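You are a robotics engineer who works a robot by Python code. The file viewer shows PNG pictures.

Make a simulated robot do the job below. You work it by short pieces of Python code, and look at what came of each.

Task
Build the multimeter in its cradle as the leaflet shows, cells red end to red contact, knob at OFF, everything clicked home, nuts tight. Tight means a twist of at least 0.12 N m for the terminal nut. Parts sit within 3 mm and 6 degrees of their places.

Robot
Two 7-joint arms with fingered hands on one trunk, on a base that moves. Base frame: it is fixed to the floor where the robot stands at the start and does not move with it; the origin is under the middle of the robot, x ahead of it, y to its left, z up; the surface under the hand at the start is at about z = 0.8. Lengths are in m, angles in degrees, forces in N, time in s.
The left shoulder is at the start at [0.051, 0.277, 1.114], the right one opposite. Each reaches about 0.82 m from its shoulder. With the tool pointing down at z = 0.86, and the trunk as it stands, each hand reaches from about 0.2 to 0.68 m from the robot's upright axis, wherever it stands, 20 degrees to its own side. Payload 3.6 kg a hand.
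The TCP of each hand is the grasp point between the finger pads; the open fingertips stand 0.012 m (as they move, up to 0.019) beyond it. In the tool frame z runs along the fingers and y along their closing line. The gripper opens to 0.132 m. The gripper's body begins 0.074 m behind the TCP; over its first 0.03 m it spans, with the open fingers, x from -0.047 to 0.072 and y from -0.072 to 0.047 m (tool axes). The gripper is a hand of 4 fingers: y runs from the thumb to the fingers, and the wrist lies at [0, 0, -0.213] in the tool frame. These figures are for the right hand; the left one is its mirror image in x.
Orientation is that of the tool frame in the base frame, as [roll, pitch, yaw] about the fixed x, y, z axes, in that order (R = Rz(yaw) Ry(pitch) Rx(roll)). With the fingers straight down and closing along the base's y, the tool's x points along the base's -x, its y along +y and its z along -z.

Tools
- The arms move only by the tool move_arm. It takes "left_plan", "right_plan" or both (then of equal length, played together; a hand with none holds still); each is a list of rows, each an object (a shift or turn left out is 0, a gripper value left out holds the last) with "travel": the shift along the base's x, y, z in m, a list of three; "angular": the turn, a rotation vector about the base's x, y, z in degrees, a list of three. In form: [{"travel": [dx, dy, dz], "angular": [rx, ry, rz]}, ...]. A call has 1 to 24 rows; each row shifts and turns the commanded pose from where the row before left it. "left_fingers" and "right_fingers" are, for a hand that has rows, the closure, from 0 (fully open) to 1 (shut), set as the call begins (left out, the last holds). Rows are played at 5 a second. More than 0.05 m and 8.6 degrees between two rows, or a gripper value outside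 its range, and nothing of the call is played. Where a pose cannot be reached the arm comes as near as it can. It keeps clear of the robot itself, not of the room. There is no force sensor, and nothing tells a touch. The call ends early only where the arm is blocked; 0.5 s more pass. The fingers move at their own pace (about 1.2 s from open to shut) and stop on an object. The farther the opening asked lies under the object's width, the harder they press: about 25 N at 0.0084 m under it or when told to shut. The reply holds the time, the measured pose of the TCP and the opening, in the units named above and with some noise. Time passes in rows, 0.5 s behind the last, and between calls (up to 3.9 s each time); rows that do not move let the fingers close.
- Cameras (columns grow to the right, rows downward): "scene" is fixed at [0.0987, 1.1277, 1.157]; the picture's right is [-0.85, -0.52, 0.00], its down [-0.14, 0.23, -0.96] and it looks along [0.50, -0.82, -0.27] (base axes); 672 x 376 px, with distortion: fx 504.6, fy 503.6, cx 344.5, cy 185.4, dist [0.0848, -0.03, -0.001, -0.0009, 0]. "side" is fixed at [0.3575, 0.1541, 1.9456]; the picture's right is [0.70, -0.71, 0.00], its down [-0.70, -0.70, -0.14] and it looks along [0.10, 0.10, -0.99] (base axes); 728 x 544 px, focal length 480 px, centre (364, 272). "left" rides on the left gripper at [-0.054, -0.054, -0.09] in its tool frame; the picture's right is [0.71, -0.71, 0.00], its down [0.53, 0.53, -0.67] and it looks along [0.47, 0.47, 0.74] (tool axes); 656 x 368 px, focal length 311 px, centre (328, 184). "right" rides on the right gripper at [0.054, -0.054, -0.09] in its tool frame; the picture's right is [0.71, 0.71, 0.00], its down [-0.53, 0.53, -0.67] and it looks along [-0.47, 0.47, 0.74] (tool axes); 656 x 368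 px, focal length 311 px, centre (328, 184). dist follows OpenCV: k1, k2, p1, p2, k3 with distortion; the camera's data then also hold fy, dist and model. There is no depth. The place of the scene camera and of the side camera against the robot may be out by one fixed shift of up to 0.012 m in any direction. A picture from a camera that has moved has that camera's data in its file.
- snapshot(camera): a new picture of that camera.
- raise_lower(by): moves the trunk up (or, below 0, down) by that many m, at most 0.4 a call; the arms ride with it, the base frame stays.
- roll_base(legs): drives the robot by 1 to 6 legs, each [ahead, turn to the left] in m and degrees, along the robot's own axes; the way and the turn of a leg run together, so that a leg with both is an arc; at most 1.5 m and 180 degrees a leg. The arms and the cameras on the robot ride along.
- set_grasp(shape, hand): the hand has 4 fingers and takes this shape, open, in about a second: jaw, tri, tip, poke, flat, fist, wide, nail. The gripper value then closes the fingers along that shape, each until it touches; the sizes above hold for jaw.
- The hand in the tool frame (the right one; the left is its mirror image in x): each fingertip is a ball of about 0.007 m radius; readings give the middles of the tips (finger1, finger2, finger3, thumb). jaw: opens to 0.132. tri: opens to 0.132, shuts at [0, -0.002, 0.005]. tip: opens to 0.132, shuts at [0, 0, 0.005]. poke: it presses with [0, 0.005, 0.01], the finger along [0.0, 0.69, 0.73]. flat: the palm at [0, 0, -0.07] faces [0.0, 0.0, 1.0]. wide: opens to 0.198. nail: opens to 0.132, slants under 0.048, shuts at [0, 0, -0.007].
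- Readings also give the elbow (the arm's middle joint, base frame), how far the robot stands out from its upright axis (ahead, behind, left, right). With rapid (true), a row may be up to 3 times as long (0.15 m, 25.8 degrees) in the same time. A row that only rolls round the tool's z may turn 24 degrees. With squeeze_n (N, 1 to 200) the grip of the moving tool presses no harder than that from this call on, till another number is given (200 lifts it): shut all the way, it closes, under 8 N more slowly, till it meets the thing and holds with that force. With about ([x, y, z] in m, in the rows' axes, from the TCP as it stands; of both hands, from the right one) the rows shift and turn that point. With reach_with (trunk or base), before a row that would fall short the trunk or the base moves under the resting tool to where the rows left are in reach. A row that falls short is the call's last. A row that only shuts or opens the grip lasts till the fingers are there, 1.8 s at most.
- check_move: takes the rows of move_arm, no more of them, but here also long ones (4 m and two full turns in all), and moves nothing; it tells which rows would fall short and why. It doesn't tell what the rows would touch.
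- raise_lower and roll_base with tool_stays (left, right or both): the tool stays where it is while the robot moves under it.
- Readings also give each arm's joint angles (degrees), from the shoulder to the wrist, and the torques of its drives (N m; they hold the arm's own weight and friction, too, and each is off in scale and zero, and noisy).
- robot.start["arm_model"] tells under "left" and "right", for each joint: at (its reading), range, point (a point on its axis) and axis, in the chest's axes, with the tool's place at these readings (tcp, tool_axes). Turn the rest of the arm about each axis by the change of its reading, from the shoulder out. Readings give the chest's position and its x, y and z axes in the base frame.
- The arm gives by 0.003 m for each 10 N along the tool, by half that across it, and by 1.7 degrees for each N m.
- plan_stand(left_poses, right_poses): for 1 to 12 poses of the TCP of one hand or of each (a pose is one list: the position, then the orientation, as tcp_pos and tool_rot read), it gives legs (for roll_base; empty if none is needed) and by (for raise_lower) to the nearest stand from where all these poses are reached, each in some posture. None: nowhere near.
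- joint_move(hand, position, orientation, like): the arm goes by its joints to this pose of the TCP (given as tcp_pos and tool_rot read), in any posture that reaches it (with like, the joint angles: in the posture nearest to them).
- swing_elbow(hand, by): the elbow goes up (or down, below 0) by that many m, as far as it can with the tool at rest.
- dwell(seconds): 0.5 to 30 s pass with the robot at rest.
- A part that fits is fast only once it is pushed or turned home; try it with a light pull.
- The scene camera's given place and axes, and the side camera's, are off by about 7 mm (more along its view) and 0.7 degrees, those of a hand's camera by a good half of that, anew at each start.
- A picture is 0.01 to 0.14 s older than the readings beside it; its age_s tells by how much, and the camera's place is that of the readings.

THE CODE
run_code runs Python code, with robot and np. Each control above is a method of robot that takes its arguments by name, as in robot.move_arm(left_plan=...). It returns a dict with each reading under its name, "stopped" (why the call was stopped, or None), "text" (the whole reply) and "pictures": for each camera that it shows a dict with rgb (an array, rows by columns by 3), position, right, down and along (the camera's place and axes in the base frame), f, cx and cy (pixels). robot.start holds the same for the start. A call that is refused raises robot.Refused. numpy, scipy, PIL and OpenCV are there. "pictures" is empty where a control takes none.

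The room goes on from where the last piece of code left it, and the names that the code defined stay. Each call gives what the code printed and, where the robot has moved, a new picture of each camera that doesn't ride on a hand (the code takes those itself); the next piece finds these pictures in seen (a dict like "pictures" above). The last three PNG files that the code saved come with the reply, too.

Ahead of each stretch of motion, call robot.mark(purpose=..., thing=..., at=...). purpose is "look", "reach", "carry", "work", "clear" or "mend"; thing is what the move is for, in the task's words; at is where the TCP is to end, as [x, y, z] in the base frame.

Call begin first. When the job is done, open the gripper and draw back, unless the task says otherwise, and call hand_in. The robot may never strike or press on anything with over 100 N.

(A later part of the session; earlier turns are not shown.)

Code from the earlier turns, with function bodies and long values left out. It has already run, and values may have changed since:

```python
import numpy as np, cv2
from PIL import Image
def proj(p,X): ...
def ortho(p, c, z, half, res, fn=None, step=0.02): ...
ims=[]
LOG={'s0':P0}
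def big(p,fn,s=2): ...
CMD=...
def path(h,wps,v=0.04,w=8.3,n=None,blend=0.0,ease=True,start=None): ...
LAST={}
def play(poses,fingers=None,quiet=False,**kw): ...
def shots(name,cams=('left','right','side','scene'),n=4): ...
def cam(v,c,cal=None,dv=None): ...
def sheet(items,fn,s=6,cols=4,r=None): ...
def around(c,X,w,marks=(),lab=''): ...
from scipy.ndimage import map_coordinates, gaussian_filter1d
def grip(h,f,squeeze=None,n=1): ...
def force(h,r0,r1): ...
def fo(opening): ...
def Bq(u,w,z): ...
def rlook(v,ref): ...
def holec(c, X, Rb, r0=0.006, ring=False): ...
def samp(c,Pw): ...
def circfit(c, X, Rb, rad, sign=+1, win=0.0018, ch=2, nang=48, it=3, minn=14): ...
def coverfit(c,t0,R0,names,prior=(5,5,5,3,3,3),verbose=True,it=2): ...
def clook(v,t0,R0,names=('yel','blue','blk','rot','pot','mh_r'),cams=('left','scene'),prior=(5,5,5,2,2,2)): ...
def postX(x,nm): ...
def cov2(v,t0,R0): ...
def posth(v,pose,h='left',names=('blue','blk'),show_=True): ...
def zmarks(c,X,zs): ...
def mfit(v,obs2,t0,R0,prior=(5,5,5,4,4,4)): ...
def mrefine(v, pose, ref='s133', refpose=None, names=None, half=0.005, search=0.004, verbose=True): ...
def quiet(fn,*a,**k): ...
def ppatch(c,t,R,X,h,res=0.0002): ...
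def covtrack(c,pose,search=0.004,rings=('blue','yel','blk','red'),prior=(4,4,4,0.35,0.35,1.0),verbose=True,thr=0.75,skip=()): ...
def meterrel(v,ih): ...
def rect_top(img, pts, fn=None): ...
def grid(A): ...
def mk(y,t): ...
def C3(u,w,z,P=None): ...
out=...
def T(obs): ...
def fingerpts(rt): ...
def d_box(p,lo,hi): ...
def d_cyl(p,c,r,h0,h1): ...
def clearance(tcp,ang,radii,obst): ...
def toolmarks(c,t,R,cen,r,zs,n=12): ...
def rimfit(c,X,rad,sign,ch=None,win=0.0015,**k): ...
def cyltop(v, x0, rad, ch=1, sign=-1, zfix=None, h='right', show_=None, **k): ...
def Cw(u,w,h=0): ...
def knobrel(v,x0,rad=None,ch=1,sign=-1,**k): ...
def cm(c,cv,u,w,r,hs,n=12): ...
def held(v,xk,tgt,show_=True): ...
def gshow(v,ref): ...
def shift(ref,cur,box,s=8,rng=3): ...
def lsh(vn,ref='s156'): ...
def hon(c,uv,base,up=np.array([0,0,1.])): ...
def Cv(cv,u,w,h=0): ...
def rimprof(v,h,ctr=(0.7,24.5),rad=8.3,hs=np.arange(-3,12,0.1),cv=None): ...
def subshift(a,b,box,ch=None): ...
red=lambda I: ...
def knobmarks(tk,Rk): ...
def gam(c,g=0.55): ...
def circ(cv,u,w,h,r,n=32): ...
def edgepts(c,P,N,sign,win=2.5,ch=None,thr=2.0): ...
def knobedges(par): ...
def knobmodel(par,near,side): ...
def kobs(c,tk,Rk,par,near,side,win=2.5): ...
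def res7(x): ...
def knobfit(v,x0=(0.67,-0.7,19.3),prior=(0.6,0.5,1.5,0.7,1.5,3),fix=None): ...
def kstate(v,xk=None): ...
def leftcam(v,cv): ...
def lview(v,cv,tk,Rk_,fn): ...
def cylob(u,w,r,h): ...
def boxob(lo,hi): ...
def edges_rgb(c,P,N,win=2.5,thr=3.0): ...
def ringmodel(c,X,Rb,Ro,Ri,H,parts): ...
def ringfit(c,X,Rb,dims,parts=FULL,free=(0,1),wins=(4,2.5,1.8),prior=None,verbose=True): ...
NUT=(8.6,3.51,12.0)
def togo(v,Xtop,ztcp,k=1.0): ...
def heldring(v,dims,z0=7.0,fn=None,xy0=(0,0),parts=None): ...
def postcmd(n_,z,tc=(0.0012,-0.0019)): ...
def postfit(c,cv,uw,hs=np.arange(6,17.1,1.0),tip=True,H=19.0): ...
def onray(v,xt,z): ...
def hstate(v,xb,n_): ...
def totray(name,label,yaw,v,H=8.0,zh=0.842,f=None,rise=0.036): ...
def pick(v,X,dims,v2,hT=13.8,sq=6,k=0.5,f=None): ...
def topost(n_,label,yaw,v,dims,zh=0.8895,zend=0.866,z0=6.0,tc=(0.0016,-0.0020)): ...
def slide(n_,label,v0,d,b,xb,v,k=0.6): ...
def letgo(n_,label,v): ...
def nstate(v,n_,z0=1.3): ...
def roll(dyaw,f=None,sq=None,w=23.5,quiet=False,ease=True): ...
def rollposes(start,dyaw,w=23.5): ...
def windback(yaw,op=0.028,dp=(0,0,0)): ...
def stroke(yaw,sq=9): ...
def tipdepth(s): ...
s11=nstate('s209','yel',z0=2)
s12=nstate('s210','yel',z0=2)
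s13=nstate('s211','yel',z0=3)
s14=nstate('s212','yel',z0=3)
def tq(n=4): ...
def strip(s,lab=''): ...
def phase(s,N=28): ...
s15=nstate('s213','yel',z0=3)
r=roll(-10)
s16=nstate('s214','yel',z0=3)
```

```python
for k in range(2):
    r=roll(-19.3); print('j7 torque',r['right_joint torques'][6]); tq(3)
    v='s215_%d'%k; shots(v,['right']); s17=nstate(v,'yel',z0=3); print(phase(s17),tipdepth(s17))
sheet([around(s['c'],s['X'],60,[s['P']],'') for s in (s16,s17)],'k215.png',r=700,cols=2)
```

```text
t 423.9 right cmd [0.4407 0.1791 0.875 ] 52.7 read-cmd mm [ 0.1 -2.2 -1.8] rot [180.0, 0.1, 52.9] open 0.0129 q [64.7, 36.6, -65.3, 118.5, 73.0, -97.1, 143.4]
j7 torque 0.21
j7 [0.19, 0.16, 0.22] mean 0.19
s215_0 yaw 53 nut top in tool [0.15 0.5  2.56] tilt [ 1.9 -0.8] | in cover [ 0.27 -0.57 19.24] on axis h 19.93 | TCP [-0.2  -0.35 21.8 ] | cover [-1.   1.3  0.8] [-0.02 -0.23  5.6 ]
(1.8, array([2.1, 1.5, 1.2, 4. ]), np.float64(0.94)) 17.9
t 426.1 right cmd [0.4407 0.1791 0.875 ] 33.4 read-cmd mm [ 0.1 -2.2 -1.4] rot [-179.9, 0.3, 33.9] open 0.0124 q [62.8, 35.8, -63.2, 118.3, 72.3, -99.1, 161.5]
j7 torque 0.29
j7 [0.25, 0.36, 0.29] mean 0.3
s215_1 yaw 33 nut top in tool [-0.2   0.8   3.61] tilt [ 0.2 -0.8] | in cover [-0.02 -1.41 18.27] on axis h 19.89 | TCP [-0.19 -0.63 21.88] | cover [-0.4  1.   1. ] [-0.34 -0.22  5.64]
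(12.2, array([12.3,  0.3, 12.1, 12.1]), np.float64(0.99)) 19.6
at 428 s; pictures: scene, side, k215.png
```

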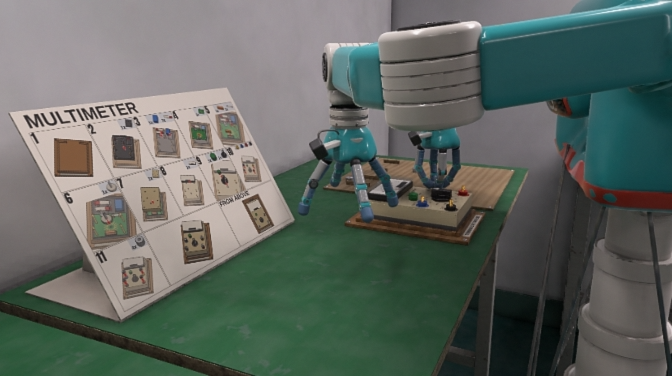

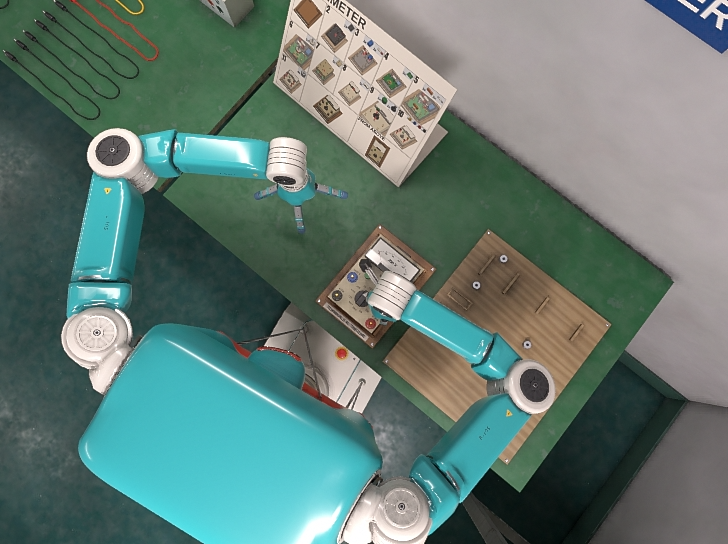

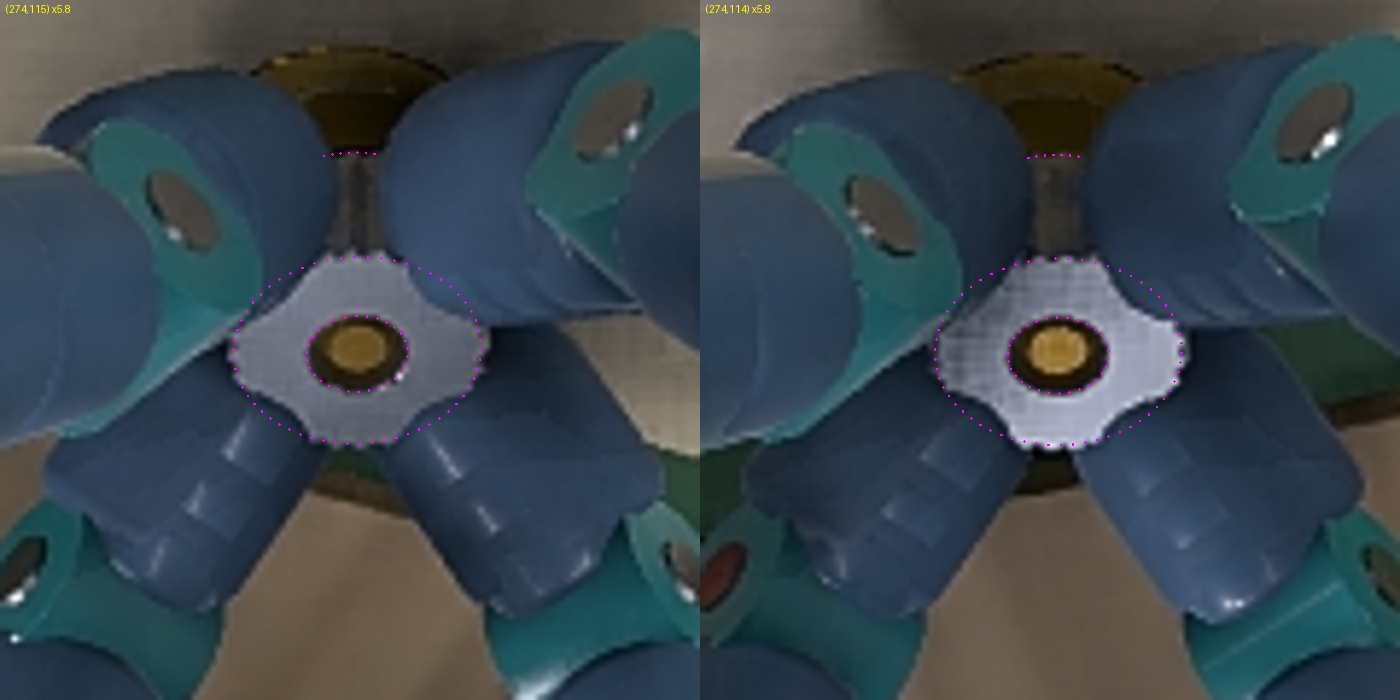

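```python
robot.mark(purpose='clear',thing='terminal nut',at=list(CMD['right'][0]+[0,0,0.03]))
r=grip('right',fo(0.028)); print(r['right_joint torques'][6])
shots('s216',['right','left']); s18=nstate('s216','yel',z0=3); print(phase(s18),tipdepth(s18))
big(s18['c'],'a216.png',2); sheet([(cam('s216','left'),(240,225,440,368),[],'l')],'l216.png',s=5)
```

```text
t 429.4 right cmd [0.4407 0.1791 0.875 ] 33.4 read-cmd mm [-0.4 -2.2 -1.2] rot [-179.9, 0.3, 33.7] open 0.0279 q [62.8, 35.7, -63.2, 118.3, 72.2, -99.2, 161.9]
tips [[0.0206, -0.0001, 0.0048], [-0.0001, 0.0195, 0.0051], [-0.0215, -0.0003, 0.0051], [0.0004, -0.0213, 0.0046]]
-0.04
s216 yaw 33 nut top in tool [0.74 0.63 3.05] tilt [ 0.6 -0.7] | in cover [ 0.25 -0.16 19.97] on axis h 20.08 | TCP [-0.67  0.04 23.03] | cover [-0.9  0.7  1.2] [ 0.01 -0.19  5.63]
(0.6, array([0.7, 0.3, 0.6, 0.8]), np.float64(1.0)) 19.85
at 429 s; pictures: scene, side, a216.png, l216.png
```

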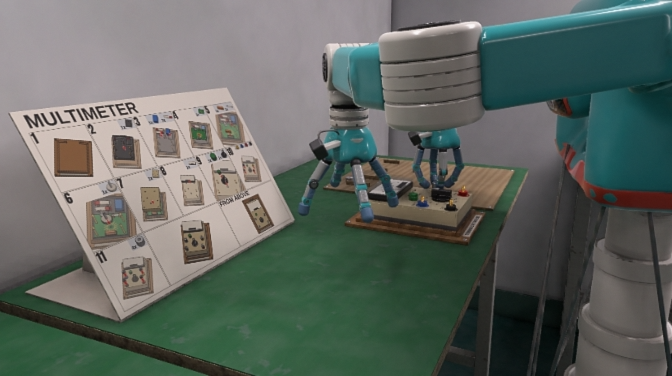

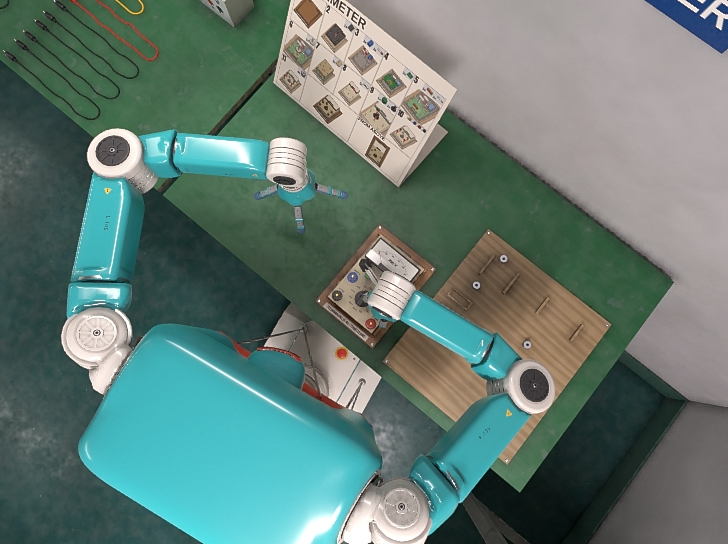

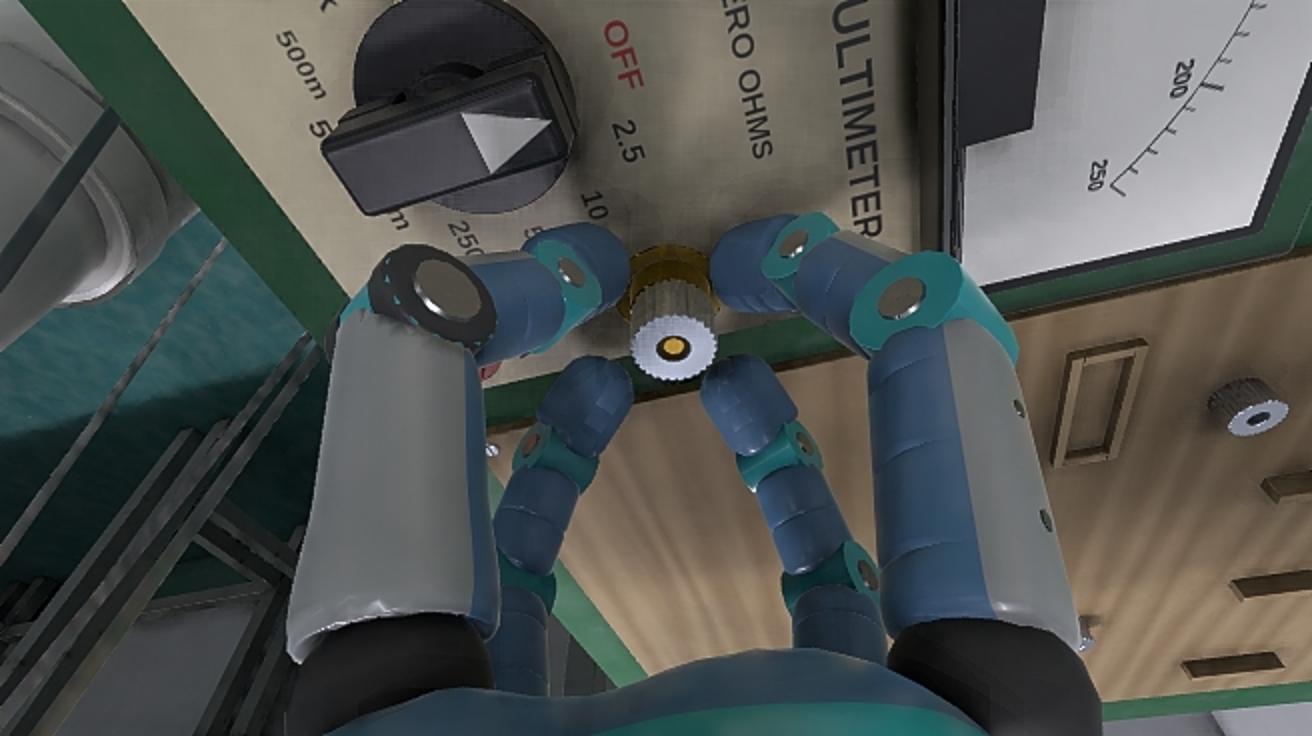

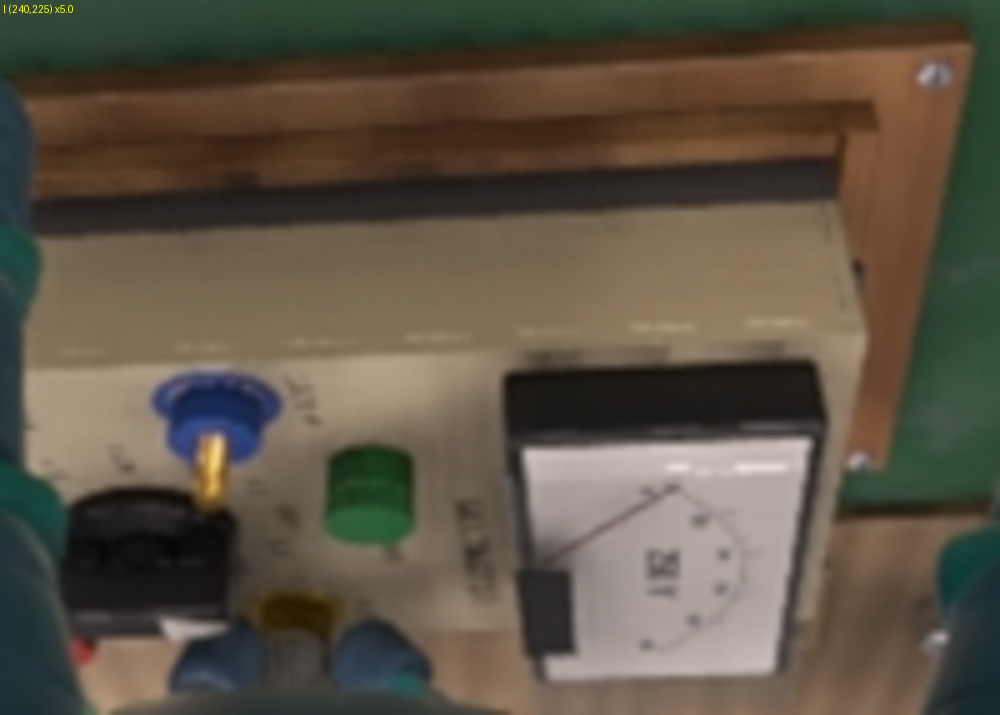

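```python
X=totray('nutD','terminal nut',200,'s217',H=12.0,zh=0.846,rise=0.03)
```

```text
every row is in reach
t 434.5 right cmd [ 0.6118 -0.1166  0.846 ] 200.0 read-cmd mm [ 0.3 -2.3 -3.4] rot [179.9, -0.1, -160.0] open 0.0279 q [49.8, 78.6, -60.8, 100.2, 84.7, -75.4, -61.4]
true-cmd [ 0.45 -2.27 -2.31]
ringfit [ 0.56  0.23  0.    8.6   3.51 12.    0.    0.  ] n 91 med 0.14
[ 0.6126 -0.1181  0.8158] in tool [-0.7   0.51 27.89]
at 434 s; pictures: scene, side, ks217.png
```

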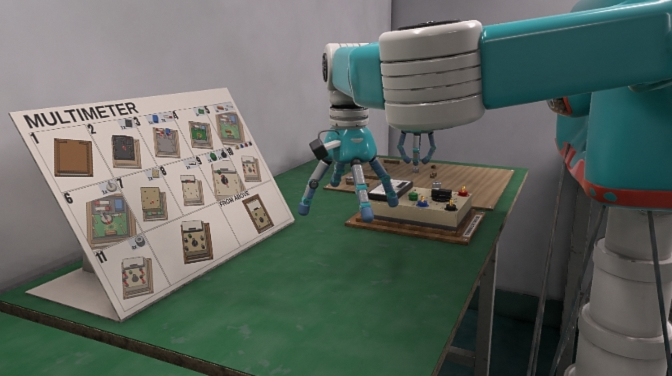

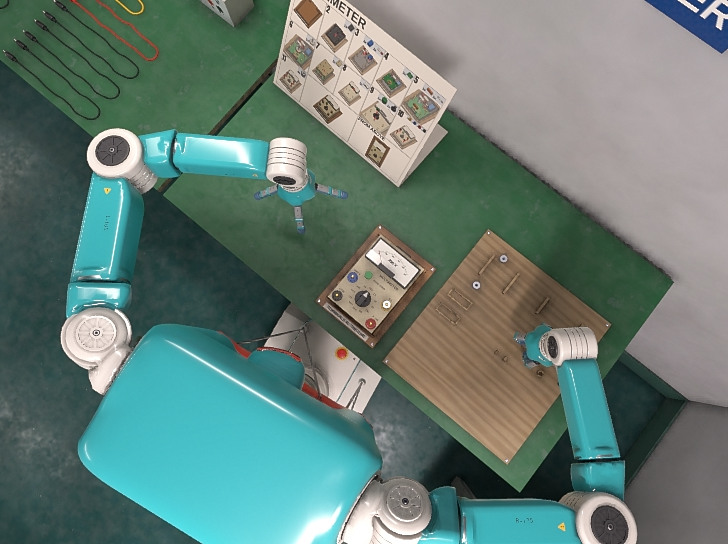

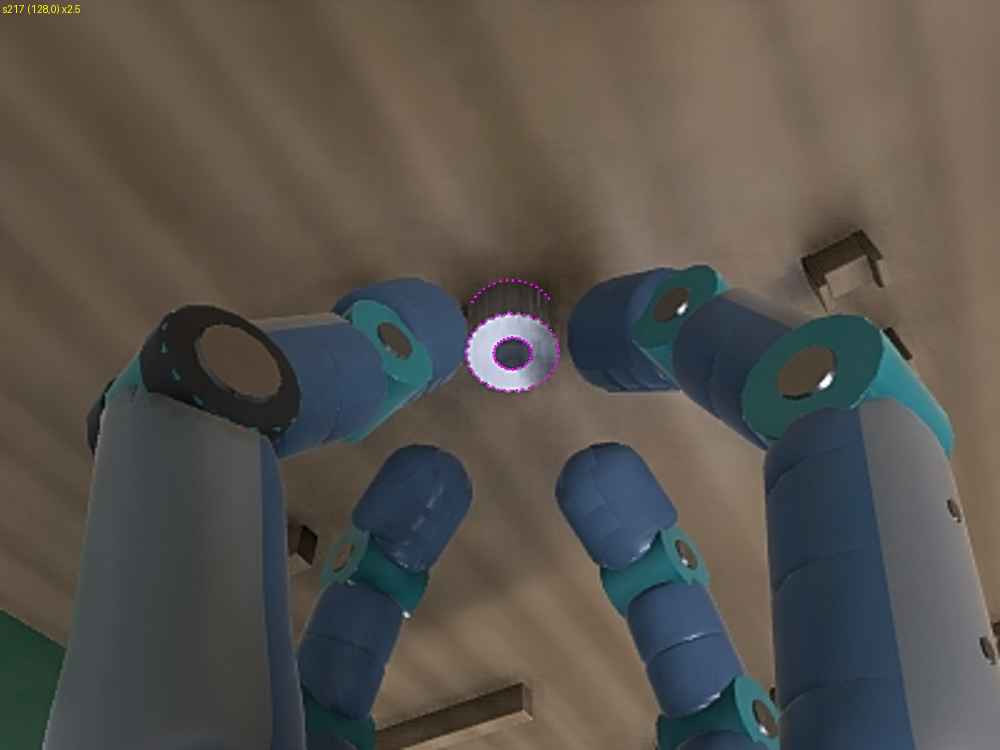

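```python
e,xt=pick('s217',X,NUT,'s218',hT=14.8,k=0.4,sq=9)
assert abs(xt[2]-3)<2 and np.hypot(*xt[:2])<2
xb,cv,b,d=topost('red','terminal nut',368,'s219',NUT,z0=1.5,tc=(0.0012,-0.0022),zend=0.875,zh=0.890)
print(LAST['r']["right joints allow a turn about the tool's z of"]); s0=nstate('s219','red')
```

```text
t 435.5 right cmd [ 0.6119 -0.1163  0.8202] 200.0 read-cmd mm [ 1.6 -3.2 -1.4] rot [179.9, -0.1, -160.1] open 0.0279 q [48.0, 76.6, -61.7, 98.3, 82.6, -73.1, -61.7]
(np.float64(2.7), array([-1.7, -1.4,  4.3]))
ringfit [ 0.21  0.96  0.    8.6   3.51 12.    0.    0.  ] n 90 med 0.2
before closing: top in tool [-0.38  1.74  3.83]
t 436.8 right cmd [ 0.6119 -0.1163  0.8202] 200.0 read-cmd mm [ 1.5 -3.4 -1.3] rot [179.9, -0.1, -160.1] open 0.0107 q [48.0, 76.6, -61.8, 98.3, 82.6, -73.1, -61.7]
tips [[0.0117, 0.0, 0.0058], [-0.0001, 0.0124, 0.0057], [-0.0126, 0.0, 0.0051], [0.0007, -0.0114, 0.0047]]
ringfit [-0.8  -0.7  -0.18  8.6   3.51 12.    1.17  1.02] n 73 med 0.21
s218 top in tool [-0.8   0.7   3.51] tilt [1.2 1. ]
every row is in reach 27
t 443.1 right cmd [0.386  0.1738 0.89  ] 368.0 read-cmd mm [ 1.5 -3.6 -2.3] rot [180.0, 0.2, 8.0] open 0.0107 q [74.6, 37.8, -74.6, 128.2, 78.7, -90.2, -157.8]
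[[0.0117, 0.0, 0.0058], [-0.0001, 0.0124, 0.0057], [-0.0126, 0.0, 0.0051], [0.0007, -0.0114, 0.0047]]
ringfit [-0.7  -0.48 -0.78  8.6   3.51 12.    1.4   0.78] n 72 med 0.15
s219 top in tool [-0.7   0.48  3.28] tilt [1.4 0.8]
in hand [ 0.33 -0.63  1.5 ]
s219 bottom in cover [-79.33 -49.29  24.13] error [0.17 0.31] TCP h 37.63 cover d [ 0.3 -0.1  0.2]
[330.0, -10.0]
s219 yaw 368 nut top in tool [-0.98  0.77  3.73] tilt [1.3 0.4] | in cover [-1.21 -1.1  33.68] on axis h 35.57 | TCP [-0.24 -0.3  37.41] | cover [0.2 0.3 0.4] [-0.    0.01  5.71]
at 443 s; pictures: scene, side, ks218.png, as219.png, ks219.png
```

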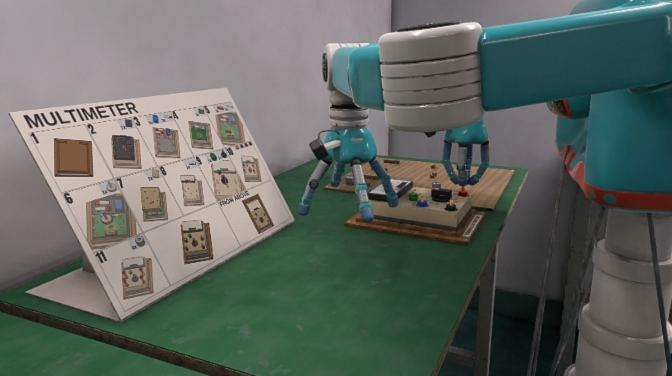

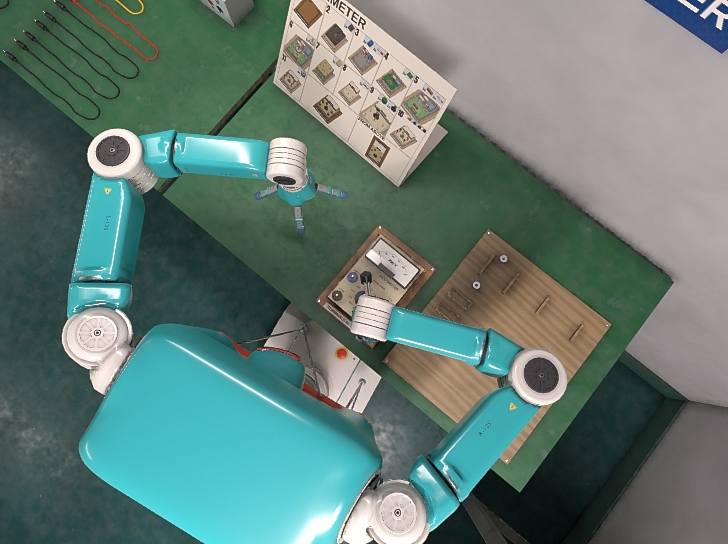

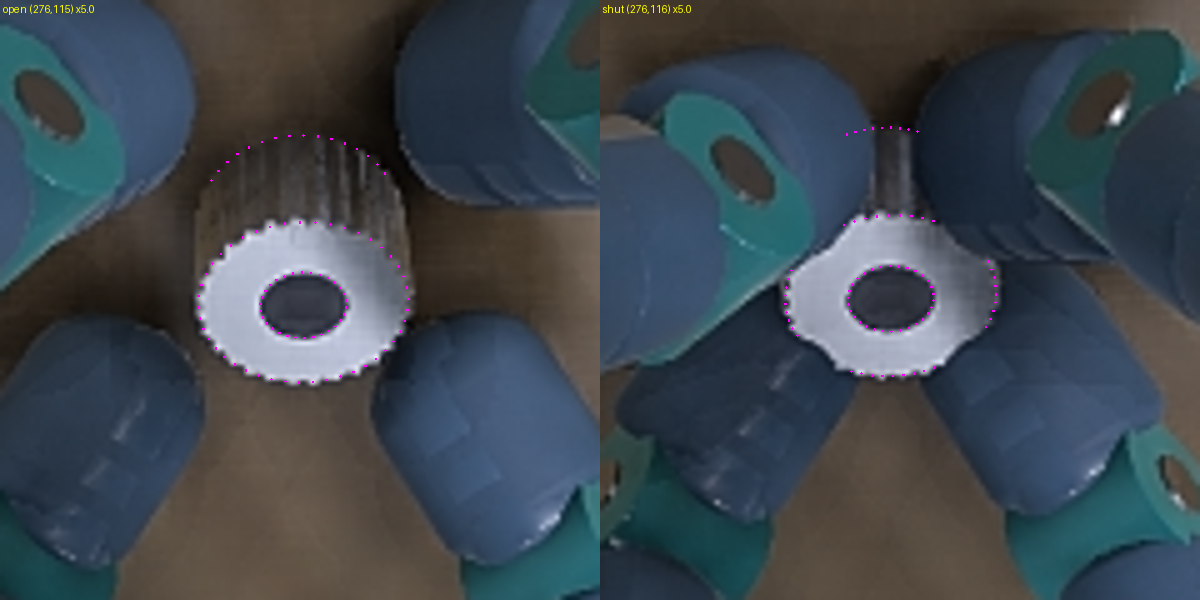

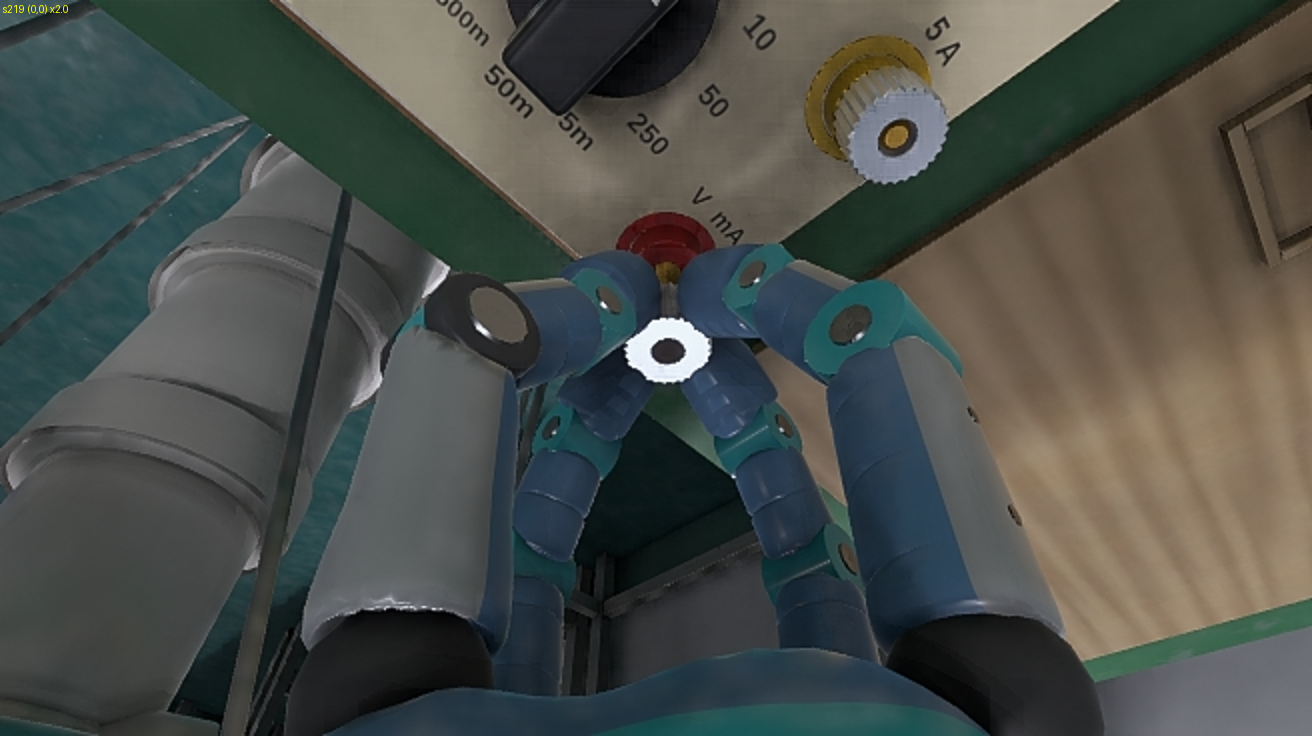

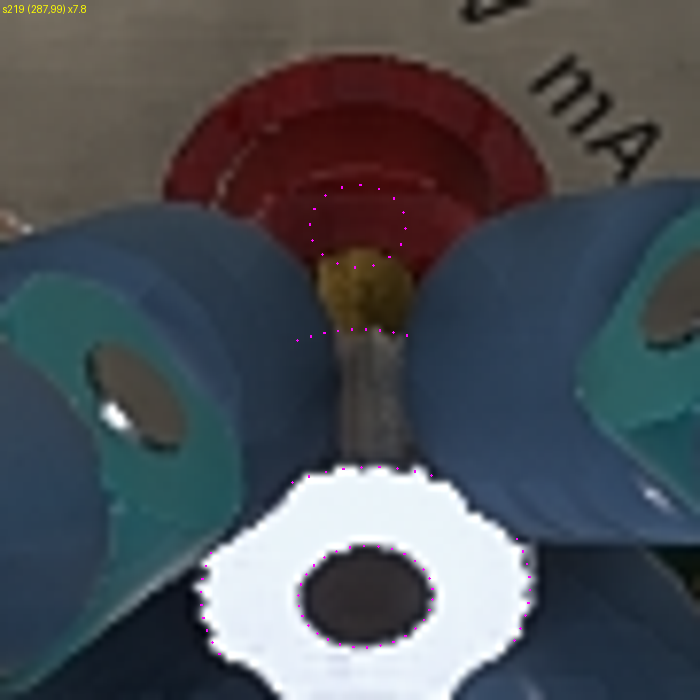

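```python
def seat(n_,v,dxy,dz):
    yaw=CMD['right'][2]; r0=LAST['r']; p1=CMD['right'][0]+np.r_[dxy,0]
    A=path('right',[(p1+[0,0,-0.002],yaw),(p1+[0,0,-0.0075],yaw)],n=3,ease=False); B=path('right',[(p1+[0,0,dz],yaw)],n=2,ease=False,start=A[-1])
    r=play({'right':A+B}); print(force('right',r0,r)[:2]); shots(v,['right']); s=nstate(v,n_,z0=2.3); print(tipdepth(s))
    sheet([around(s['c'],s['X'],50,[s['P']],v)],'k%s.png'%v,r=600); return s
s1=seat('red','s220',[0.0002,0.0003],-0.0132)
```

```text
t 444.6 right cmd [0.3862 0.1741 0.8768] 368.0 read-cmd mm [ 1.7 -2.7 -0.2] rot [180.0, 0.1, 8.0] open 0.011 q [73.5, 37.4, -75.8, 127.6, 76.7, -89.5, -158.2]
(np.float64(4.1), array([ 1.7, -1.6,  4.4]))
s220 yaw 368 nut top in tool [-0.96  0.99  3.14] tilt [ 0.7 -0.6] | in cover [-0.4  -0.89 23.08] on axis h 24.17 | TCP [ 0.52  0.14 26.22] | cover [0.7 0.1 0.3] [ 0.01 -0.    5.5 ]
18.05
at 445 s; pictures: scene, side, ks220.png
```

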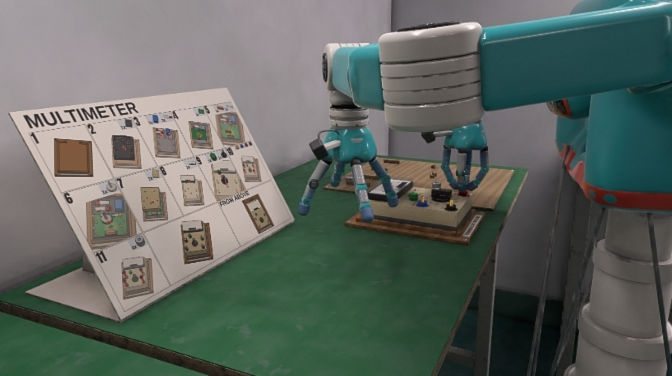

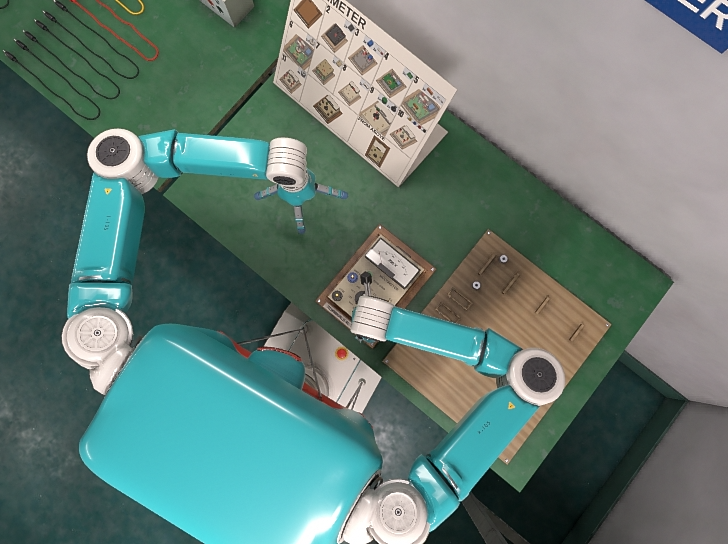

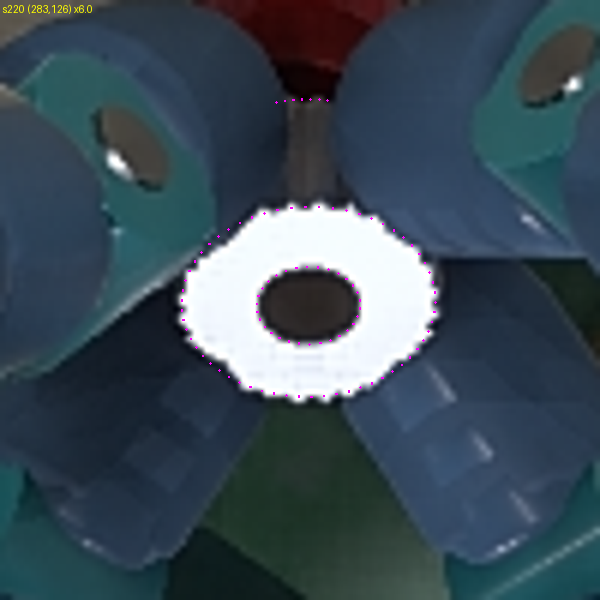

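```python
robot.mark(purpose='work',thing='terminal nut',at=list(CMD['right'][0]+[0,0,-0.0015]))
r=play({'right':rollposes(CMD['right'],44-368)}); print(r['right_joint torques'][6],r["right joints allow a turn about the tool's z of"])
shots('s221',['right']); s2=nstate('s221','red',z0=2.3); print(tipdepth(s2))
sheet([around(s['c'],s['X'],40,[s['P']],'') for s in (s1,s2)],'k221.png',r=600,cols=2)
```

```text
t 448.2 right cmd [0.3862 0.1741 0.8768] 44.0 read-cmd mm [ 2.1 -3.7 -2.2] rot [-179.9, 0.0, 43.3] open 0.0113 q [60.6, 32.8, -64.1, 127.4, 70.5, -103.0, 162.5]
0.0 [10.0, -340.0]
s221 yaw 44 nut top in tool [-1.01  1.09  3.14] tilt [ 0.1 -0.7] | in cover [-0.04 -1.09 22.07] on axis h 23.35 | TCP [ 0.11  0.37 25.22] | cover [ 0.6 -0.1 -0.2] [-0.01 -0.24  5.93]
22.9
at 448 s; pictures: scene, side, k221.png
```

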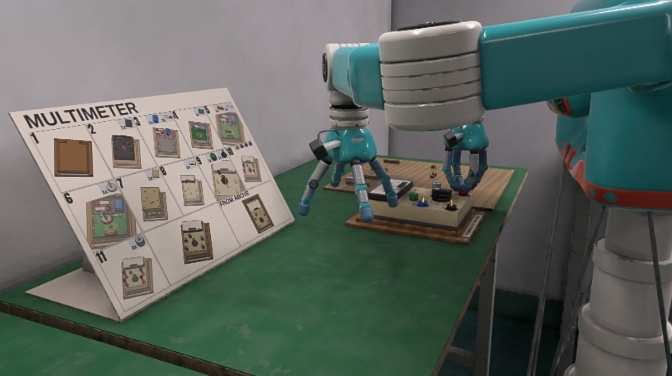

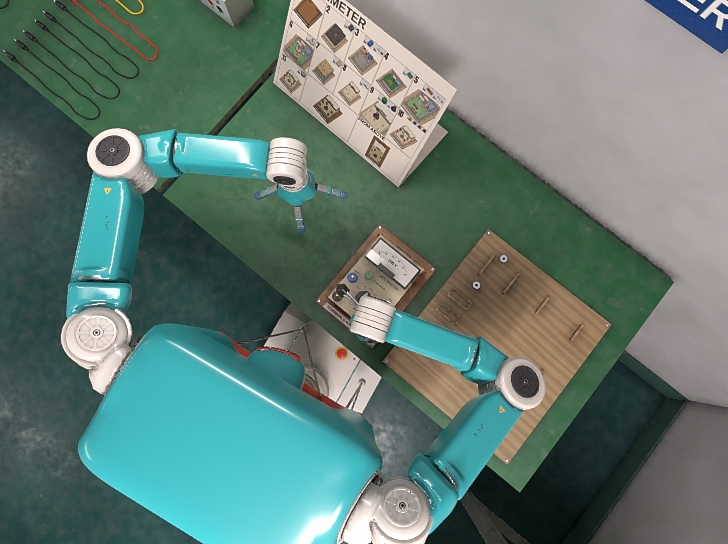

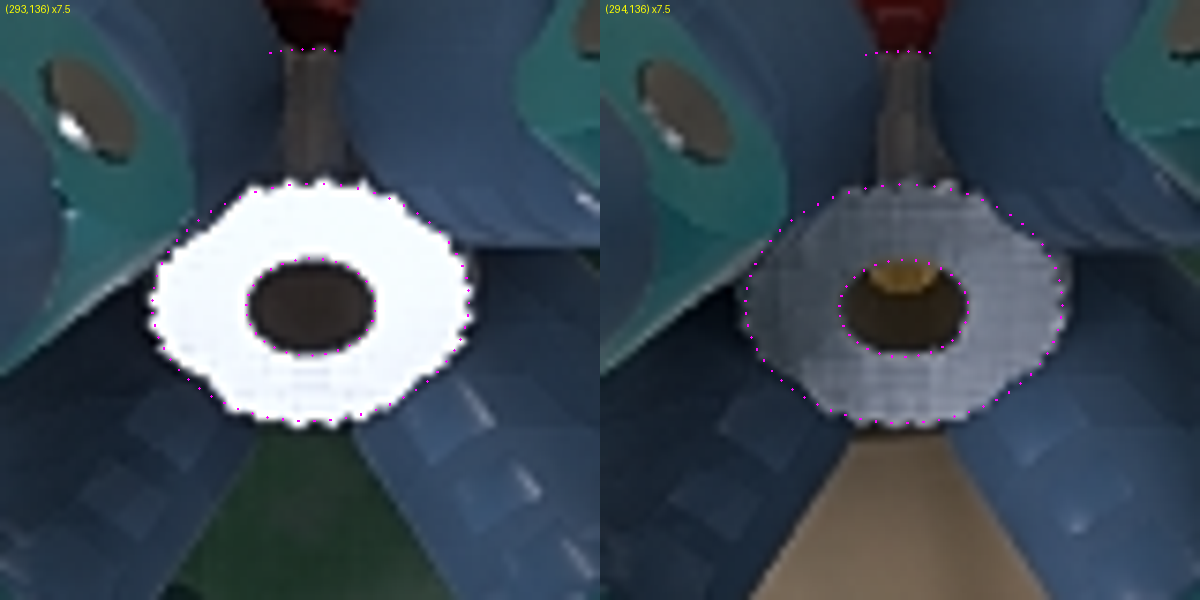

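```python
def rundown(n_,vb,hi,lo,dps,op=0.028,last=None):
    S=[]
    for k,dp in enumerate(dps):
        windback(hi,op=op,dp=dp); r=stroke(lo)
        v='%s_%d'%(vb,k); shots(v,['right']); s=nstate(v,n_,z0=2); s['tip']=tipdepth(s); print('  top from post tip',s['tip']); S.append(s)
        if r['right_joint torques'][6]>0.16: print('torque!'); break
    sheet([around(s['c'],s['X'],40,[s['P']],'') for s in S],'k%s.png'%vb,r=500,cols=3); return S
S=rundown('red','s222',372,44,[(-0.0003,-0.0001,-0.0011),(0,0,0),(0,0,-0.0004)])
```

```text
t 452.9 right cmd [0.3859 0.174  0.8757] 372.0 read-cmd mm [-1.  -2.5 -1.6] rot [179.7, 0.2, 11.9] open 0.0278 q [86.4, 38.8, -88.9, 127.8, 80.9, -76.0, -159.0]
t 457.7 right cmd [0.3859 0.174  0.8757] 44.0 read-cmd mm [ 2.5 -3.  -2.4] rot [-180.0, -0.1, 44.0] open 0.0101 q [61.4, 33.2, -64.8, 127.7, 70.9, -102.3, 162.3]
  j7 torque -0.1 tips [[13.2, -0.3, 6.1], [0.3, 12.4, 5.2], [-11.6, 0.1, 5.6], [0.0, -11.5, 6.5]]
s222_0 yaw 44 nut top in tool [-0.07  0.87  1.71] tilt [0.1 0.4] | in cover [-0.02 -0.87 21.55] on axis h 22.56 | TCP [-0.51 -0.15 23.26] | cover [0.1 1.  0.5] [0.02 0.   6.09]
  top from post tip 22.05
t 462.9 right cmd [0.3859 0.174  0.8757] 372.0 read-cmd mm [-0.4 -3.1 -2.1] rot [179.8, 0.2, 11.7] open 0.0284 q [85.8, 38.7, -89.0, 127.6, 80.4, -76.0, -158.8]
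t 467.4 right cmd [0.3859 0.174  0.8757] 44.0 read-cmd mm [ 1.  -2.7 -3.3] rot [-180.0, 0.0, 43.8] open 0.0117 q [60.6, 32.8, -64.4, 127.4, 70.3, -102.8, 162.2]
  j7 torque -0.02 tips [[12.5, 0.4, 5.0], [-0.2, 12.9, 5.6], [-13.0, 0.4, 4.4], [0.4, -11.2, 5.3]]
s222_1 yaw 44 nut top in tool [0.28 0.9  1.66] tilt [-0.2  0.2] | in cover [ 0.02 -0.62 20.82] on axis h 21.54 | TCP [-0.75 -0.08 22.48] | cover [0.7 0.3 0.2] [-0.05 -0.21  5.88]
  top from post tip 21.2
t 472.1 right cmd [0.3859 0.174  0.8753] 372.0 read-cmd mm [ 1.1 -2.6 -2.6] rot [179.8, 0.3, 12.0] open 0.0276 q [86.2, 38.5, -89.8, 127.3, 80.4, -75.4, -159.1]
t 476.3 right cmd [0.3859 0.174  0.8753] 44.0 read-cmd mm [ 0.9 -3.1 -3.3] rot [-179.9, 0.4, 44.0] open 0.0116 q [60.6, 32.9, -64.8, 127.1, 70.4, -102.4, 161.7]
  j7 torque -0.04 tips [[13.5, -0.5, 4.9], [0.1, 11.3, 6.1], [-12.0, -0.2, 4.4], [0.4, -12.4, 4.6]]
s222_2 yaw 44 nut top in tool [0.59 0.39 2.3 ] tilt [-0.4 -0.5] | in cover [-0.02 -0.88 19.63] on axis h 20.66 | TCP [-0.69 -0.94 21.94] | cover [-0.4  1.2  0.2] [-0.01 -0.19  5.87]
  top from post tip 20.4
at 476 s; pictures: scene, side, ks222.png
```

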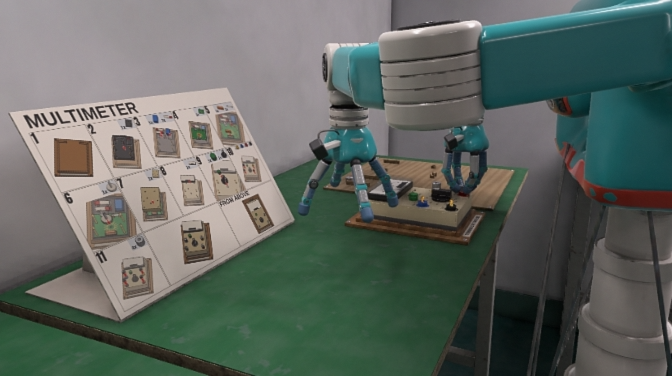

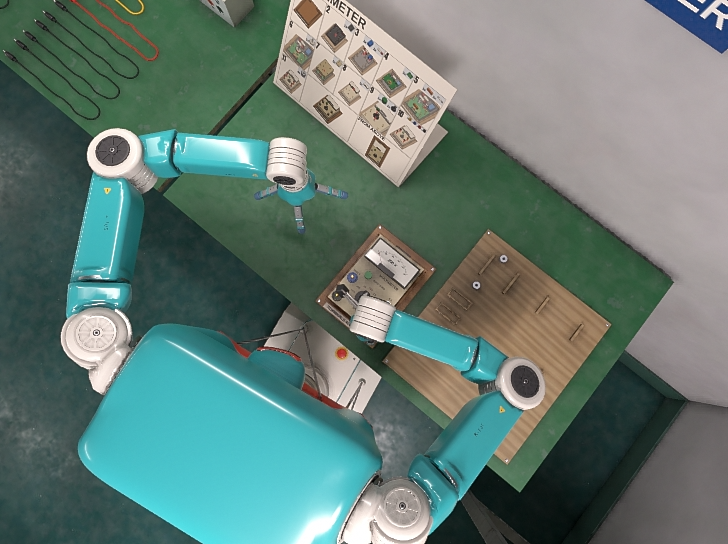

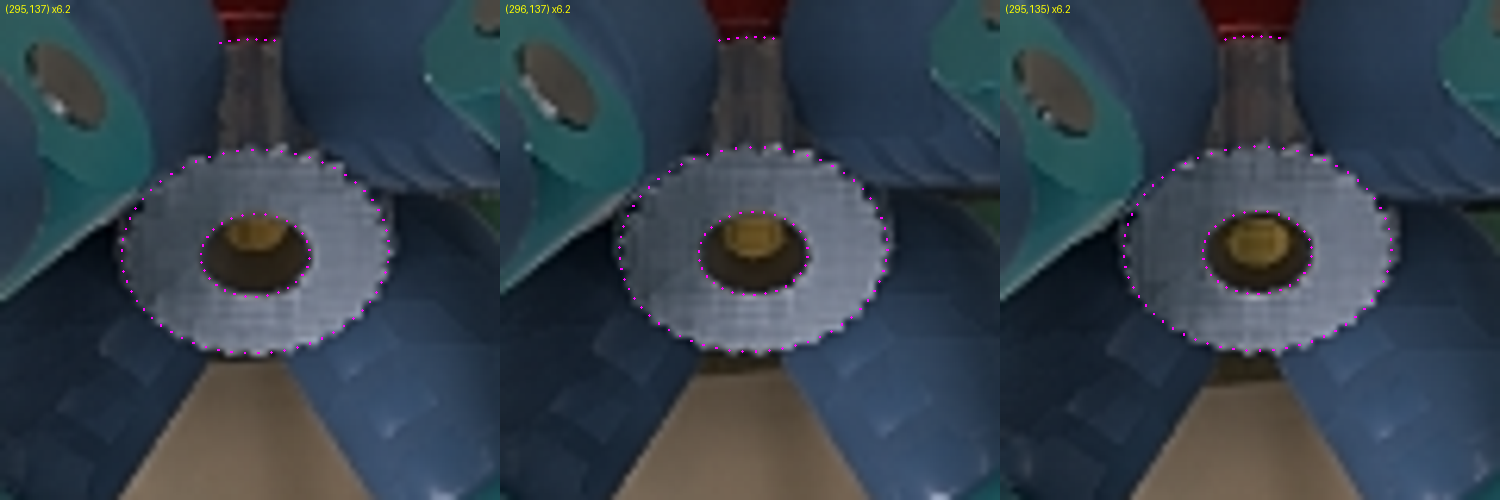

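```python
def tighten(n_,vb,hi,lo,first=225,op=0.028,dp=(0,0,-0.0003),target=0.27,wind=True):
    if wind:
        windback(hi,op=op,dp=dp); r=stroke(hi-first,sq=20)
    else: r=LAST['r']
    k=0
    while True:
        T_=r['right_joint torques'][6]
        if T_>0.17: T_=(T_+2*tq(2))/3
        v='%s_%d'%(vb,k); shots(v,['right']); s=nstate(v,n_,z0=3); print('  torque',round(T_,2),'phase',phase(s)[0],'tip',tipdepth(s)); k+=1
        room=CMD['right'][2]-lo
        if T_>=target-0.03 or room<4 or k>7: break
        r=roll(-min(room,36,max(10,(target+0.01-T_)/0.0052)))
    sheet([around(s['c'],s['X'],60,[s['P']],v)],'k%s.png'%vb,r=600); return T_,s
T_,s=tighten('red','s223',368,44,first=220)
```

```text
t 481.0 right cmd [0.3859 0.174  0.875 ] 368.0 read-cmd mm [ 0.3 -3.  -2.4] rot [180.0, 0.1, 8.1] open 0.0287 q [85.8, 38.8, -89.3, 127.6, 80.2, -75.7, -155.2]
t 484.7 right cmd [0.3859 0.174  0.875 ] 148.0 read-cmd mm [ 1.  -3.4 -1.8] rot [180.0, 0.3, 147.8] open 0.0147 q [70.8, 36.6, -74.6, 127.7, 74.5, -91.6, 61.9]
  j7 torque 0.03 tips [[12.3, -0.3, 5.0], [0.5, 11.7, 4.4], [-12.5, -0.4, 3.6], [-0.7, -11.4, 4.3]]
s223_0 yaw 148 nut top in tool [-0.34  0.43  3.22] tilt [ 0.1 -1. ] | in cover [ 1.39 -0.37 18.36] on axis h 19.91 | TCP [ 0.86 -0.5  21.58] | cover [-1.4  0.5  1. ] [-0.06 -0.11  5.87]
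  torque 0.03 phase 5.3 tip 19.8
t 485.5 right cmd [0.3859 0.174  0.875 ] 112.0 read-cmd mm [ 0.9 -3.5 -2. ] rot [180.0, 0.2, 112.1] open 0.0147 q [67.5, 35.6, -71.4, 127.4, 73.3, -95.2, 96.3]
s223_1 yaw 112 nut top in tool [-0.35  0.47  3.11] tilt [ 0.4 -1.1] | in cover [ 0.47 -0.87 18.8 ] on axis h 19.75 | TCP [-0.08 -0.65 21.91] | cover [-0.7  0.4  1. ] [ 0.06 -0.02  5.94]
  torque 0.16 phase 12.3 tip 19.5
t 486.2 right cmd [0.3859 0.174  0.875 ] 88.9 read-cmd mm [ 0.2 -3.1 -3.4] rot [-179.9, 0.1, 89.2] open 0.0147 q [65.2, 34.7, -69.1, 127.2, 72.4, -97.6, 118.3]
j7 [0.33, 0.38] mean 0.355
s223_2 yaw 89 nut top in tool [-0.35  0.62  3.65] tilt [ 0.5 -0.1] | in cover [ 0.47 -1.17 18.52] on axis h 19.93 | TCP [-0.11 -0.75 22.17] | cover [-0.6  1.  -0.4] [0.12 0.05 5.53]
  torque 0.34 phase 8.0 tip 17.95
at 487 s; pictures: scene, side, ks223.png
```

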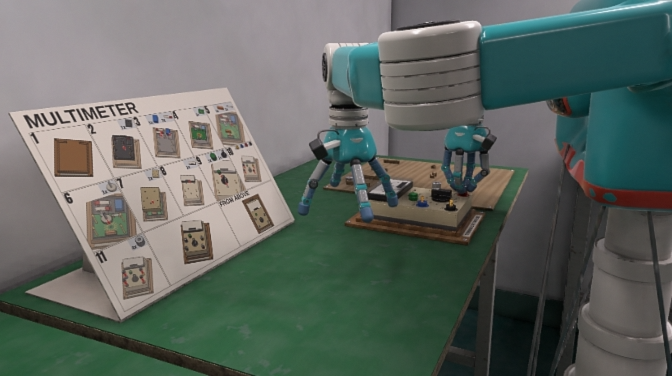

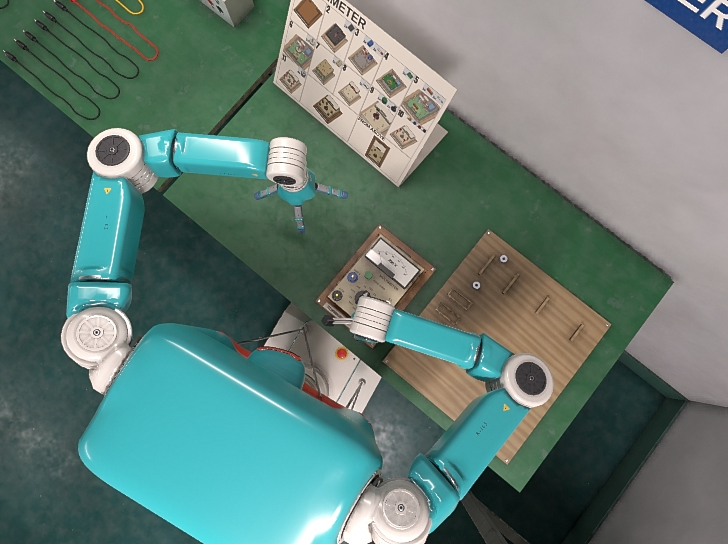

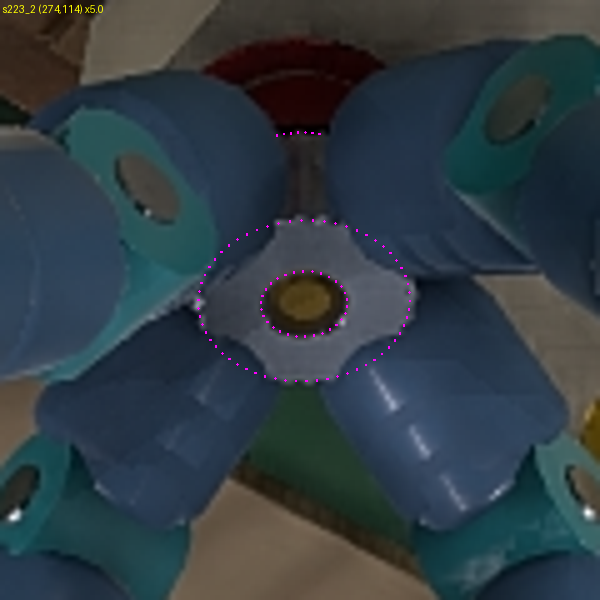

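```python
cand=[]
for v in LOG:
    if 'right' not in LOG[v]: continue
    try: c=cam(v,'right')
    except Exception: continue
    X=np.array([0.72,0.07,0.812]); u=proj(c,X)
    if (X-c['position'])@c['along']>0.02 and 20<u[0]<636 and 10<u[1]<300: cand.append((round(np.linalg.norm(X-c['position']),3),v))
cand.sort(); print(cand[:10])
ims=[ortho(cam(v,'right'),(0.68,0.06),0.8142,0.075,0.00025) for v in [x[1] for x in cand[:3]]]+[ortho(cam('s216','side'),(0.68,0.06),0.8142,0.075,0.00025)]
out=Image.new('RGB',(1202,1202))
for i,im in enumerate(ims): out.paste(im,((i%2)*601,(i//2)*601))
out.save('rail.png')
```

```text
[(np.float64(0.15), 's148'), (np.float64(0.151), 's147'), (np.float64(0.166), 's149'), (np.float64(0.172), 's146'), (np.float64(0.309), 's196'), (np.float64(0.335), 's57'), (np.float64(0.377), 's210'), (np.float64(0.382), 's215_0'), (np.float64(0.384), 's187'), (np.float64(0.384), 's187a')]
Traceback (most recent call last):
  File "code354", line 9, in <module>
    ims=[ortho(cam(v,'right'),(0.68,0.06),0.8142,0.075,0.00025) for v in [x[1] for x in cand[:3]]]+[ortho(cam('s216','side'),(0.68,0.06),0.8142,0.075,0.00025)]
                                                                                                          ~~~^^^^^^^^^^^^^^^
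  File "code15", line 41, in cam
    p=LOG[v][c]
      ~~~~~~^^^
KeyError: 'side'
at 487 s; pictures: none, as the robot has not moved
```

```python
ims=[ortho(cam(v,'right'),(0.68,0.06),0.8142,0.075,0.00025) for v in ['s146','s149','s175']]+[ortho(cam('s217','side'),(0.68,0.06),0.8142,0.075,0.00025)]
out=Image.new('RGB',(1202,1202))
for i,im in enumerate(ims): out.paste(im,((i%2)*601,(i//2)*601))
out.save('rail.png')
```

```text
at 487 s; pictures: rail.png
```

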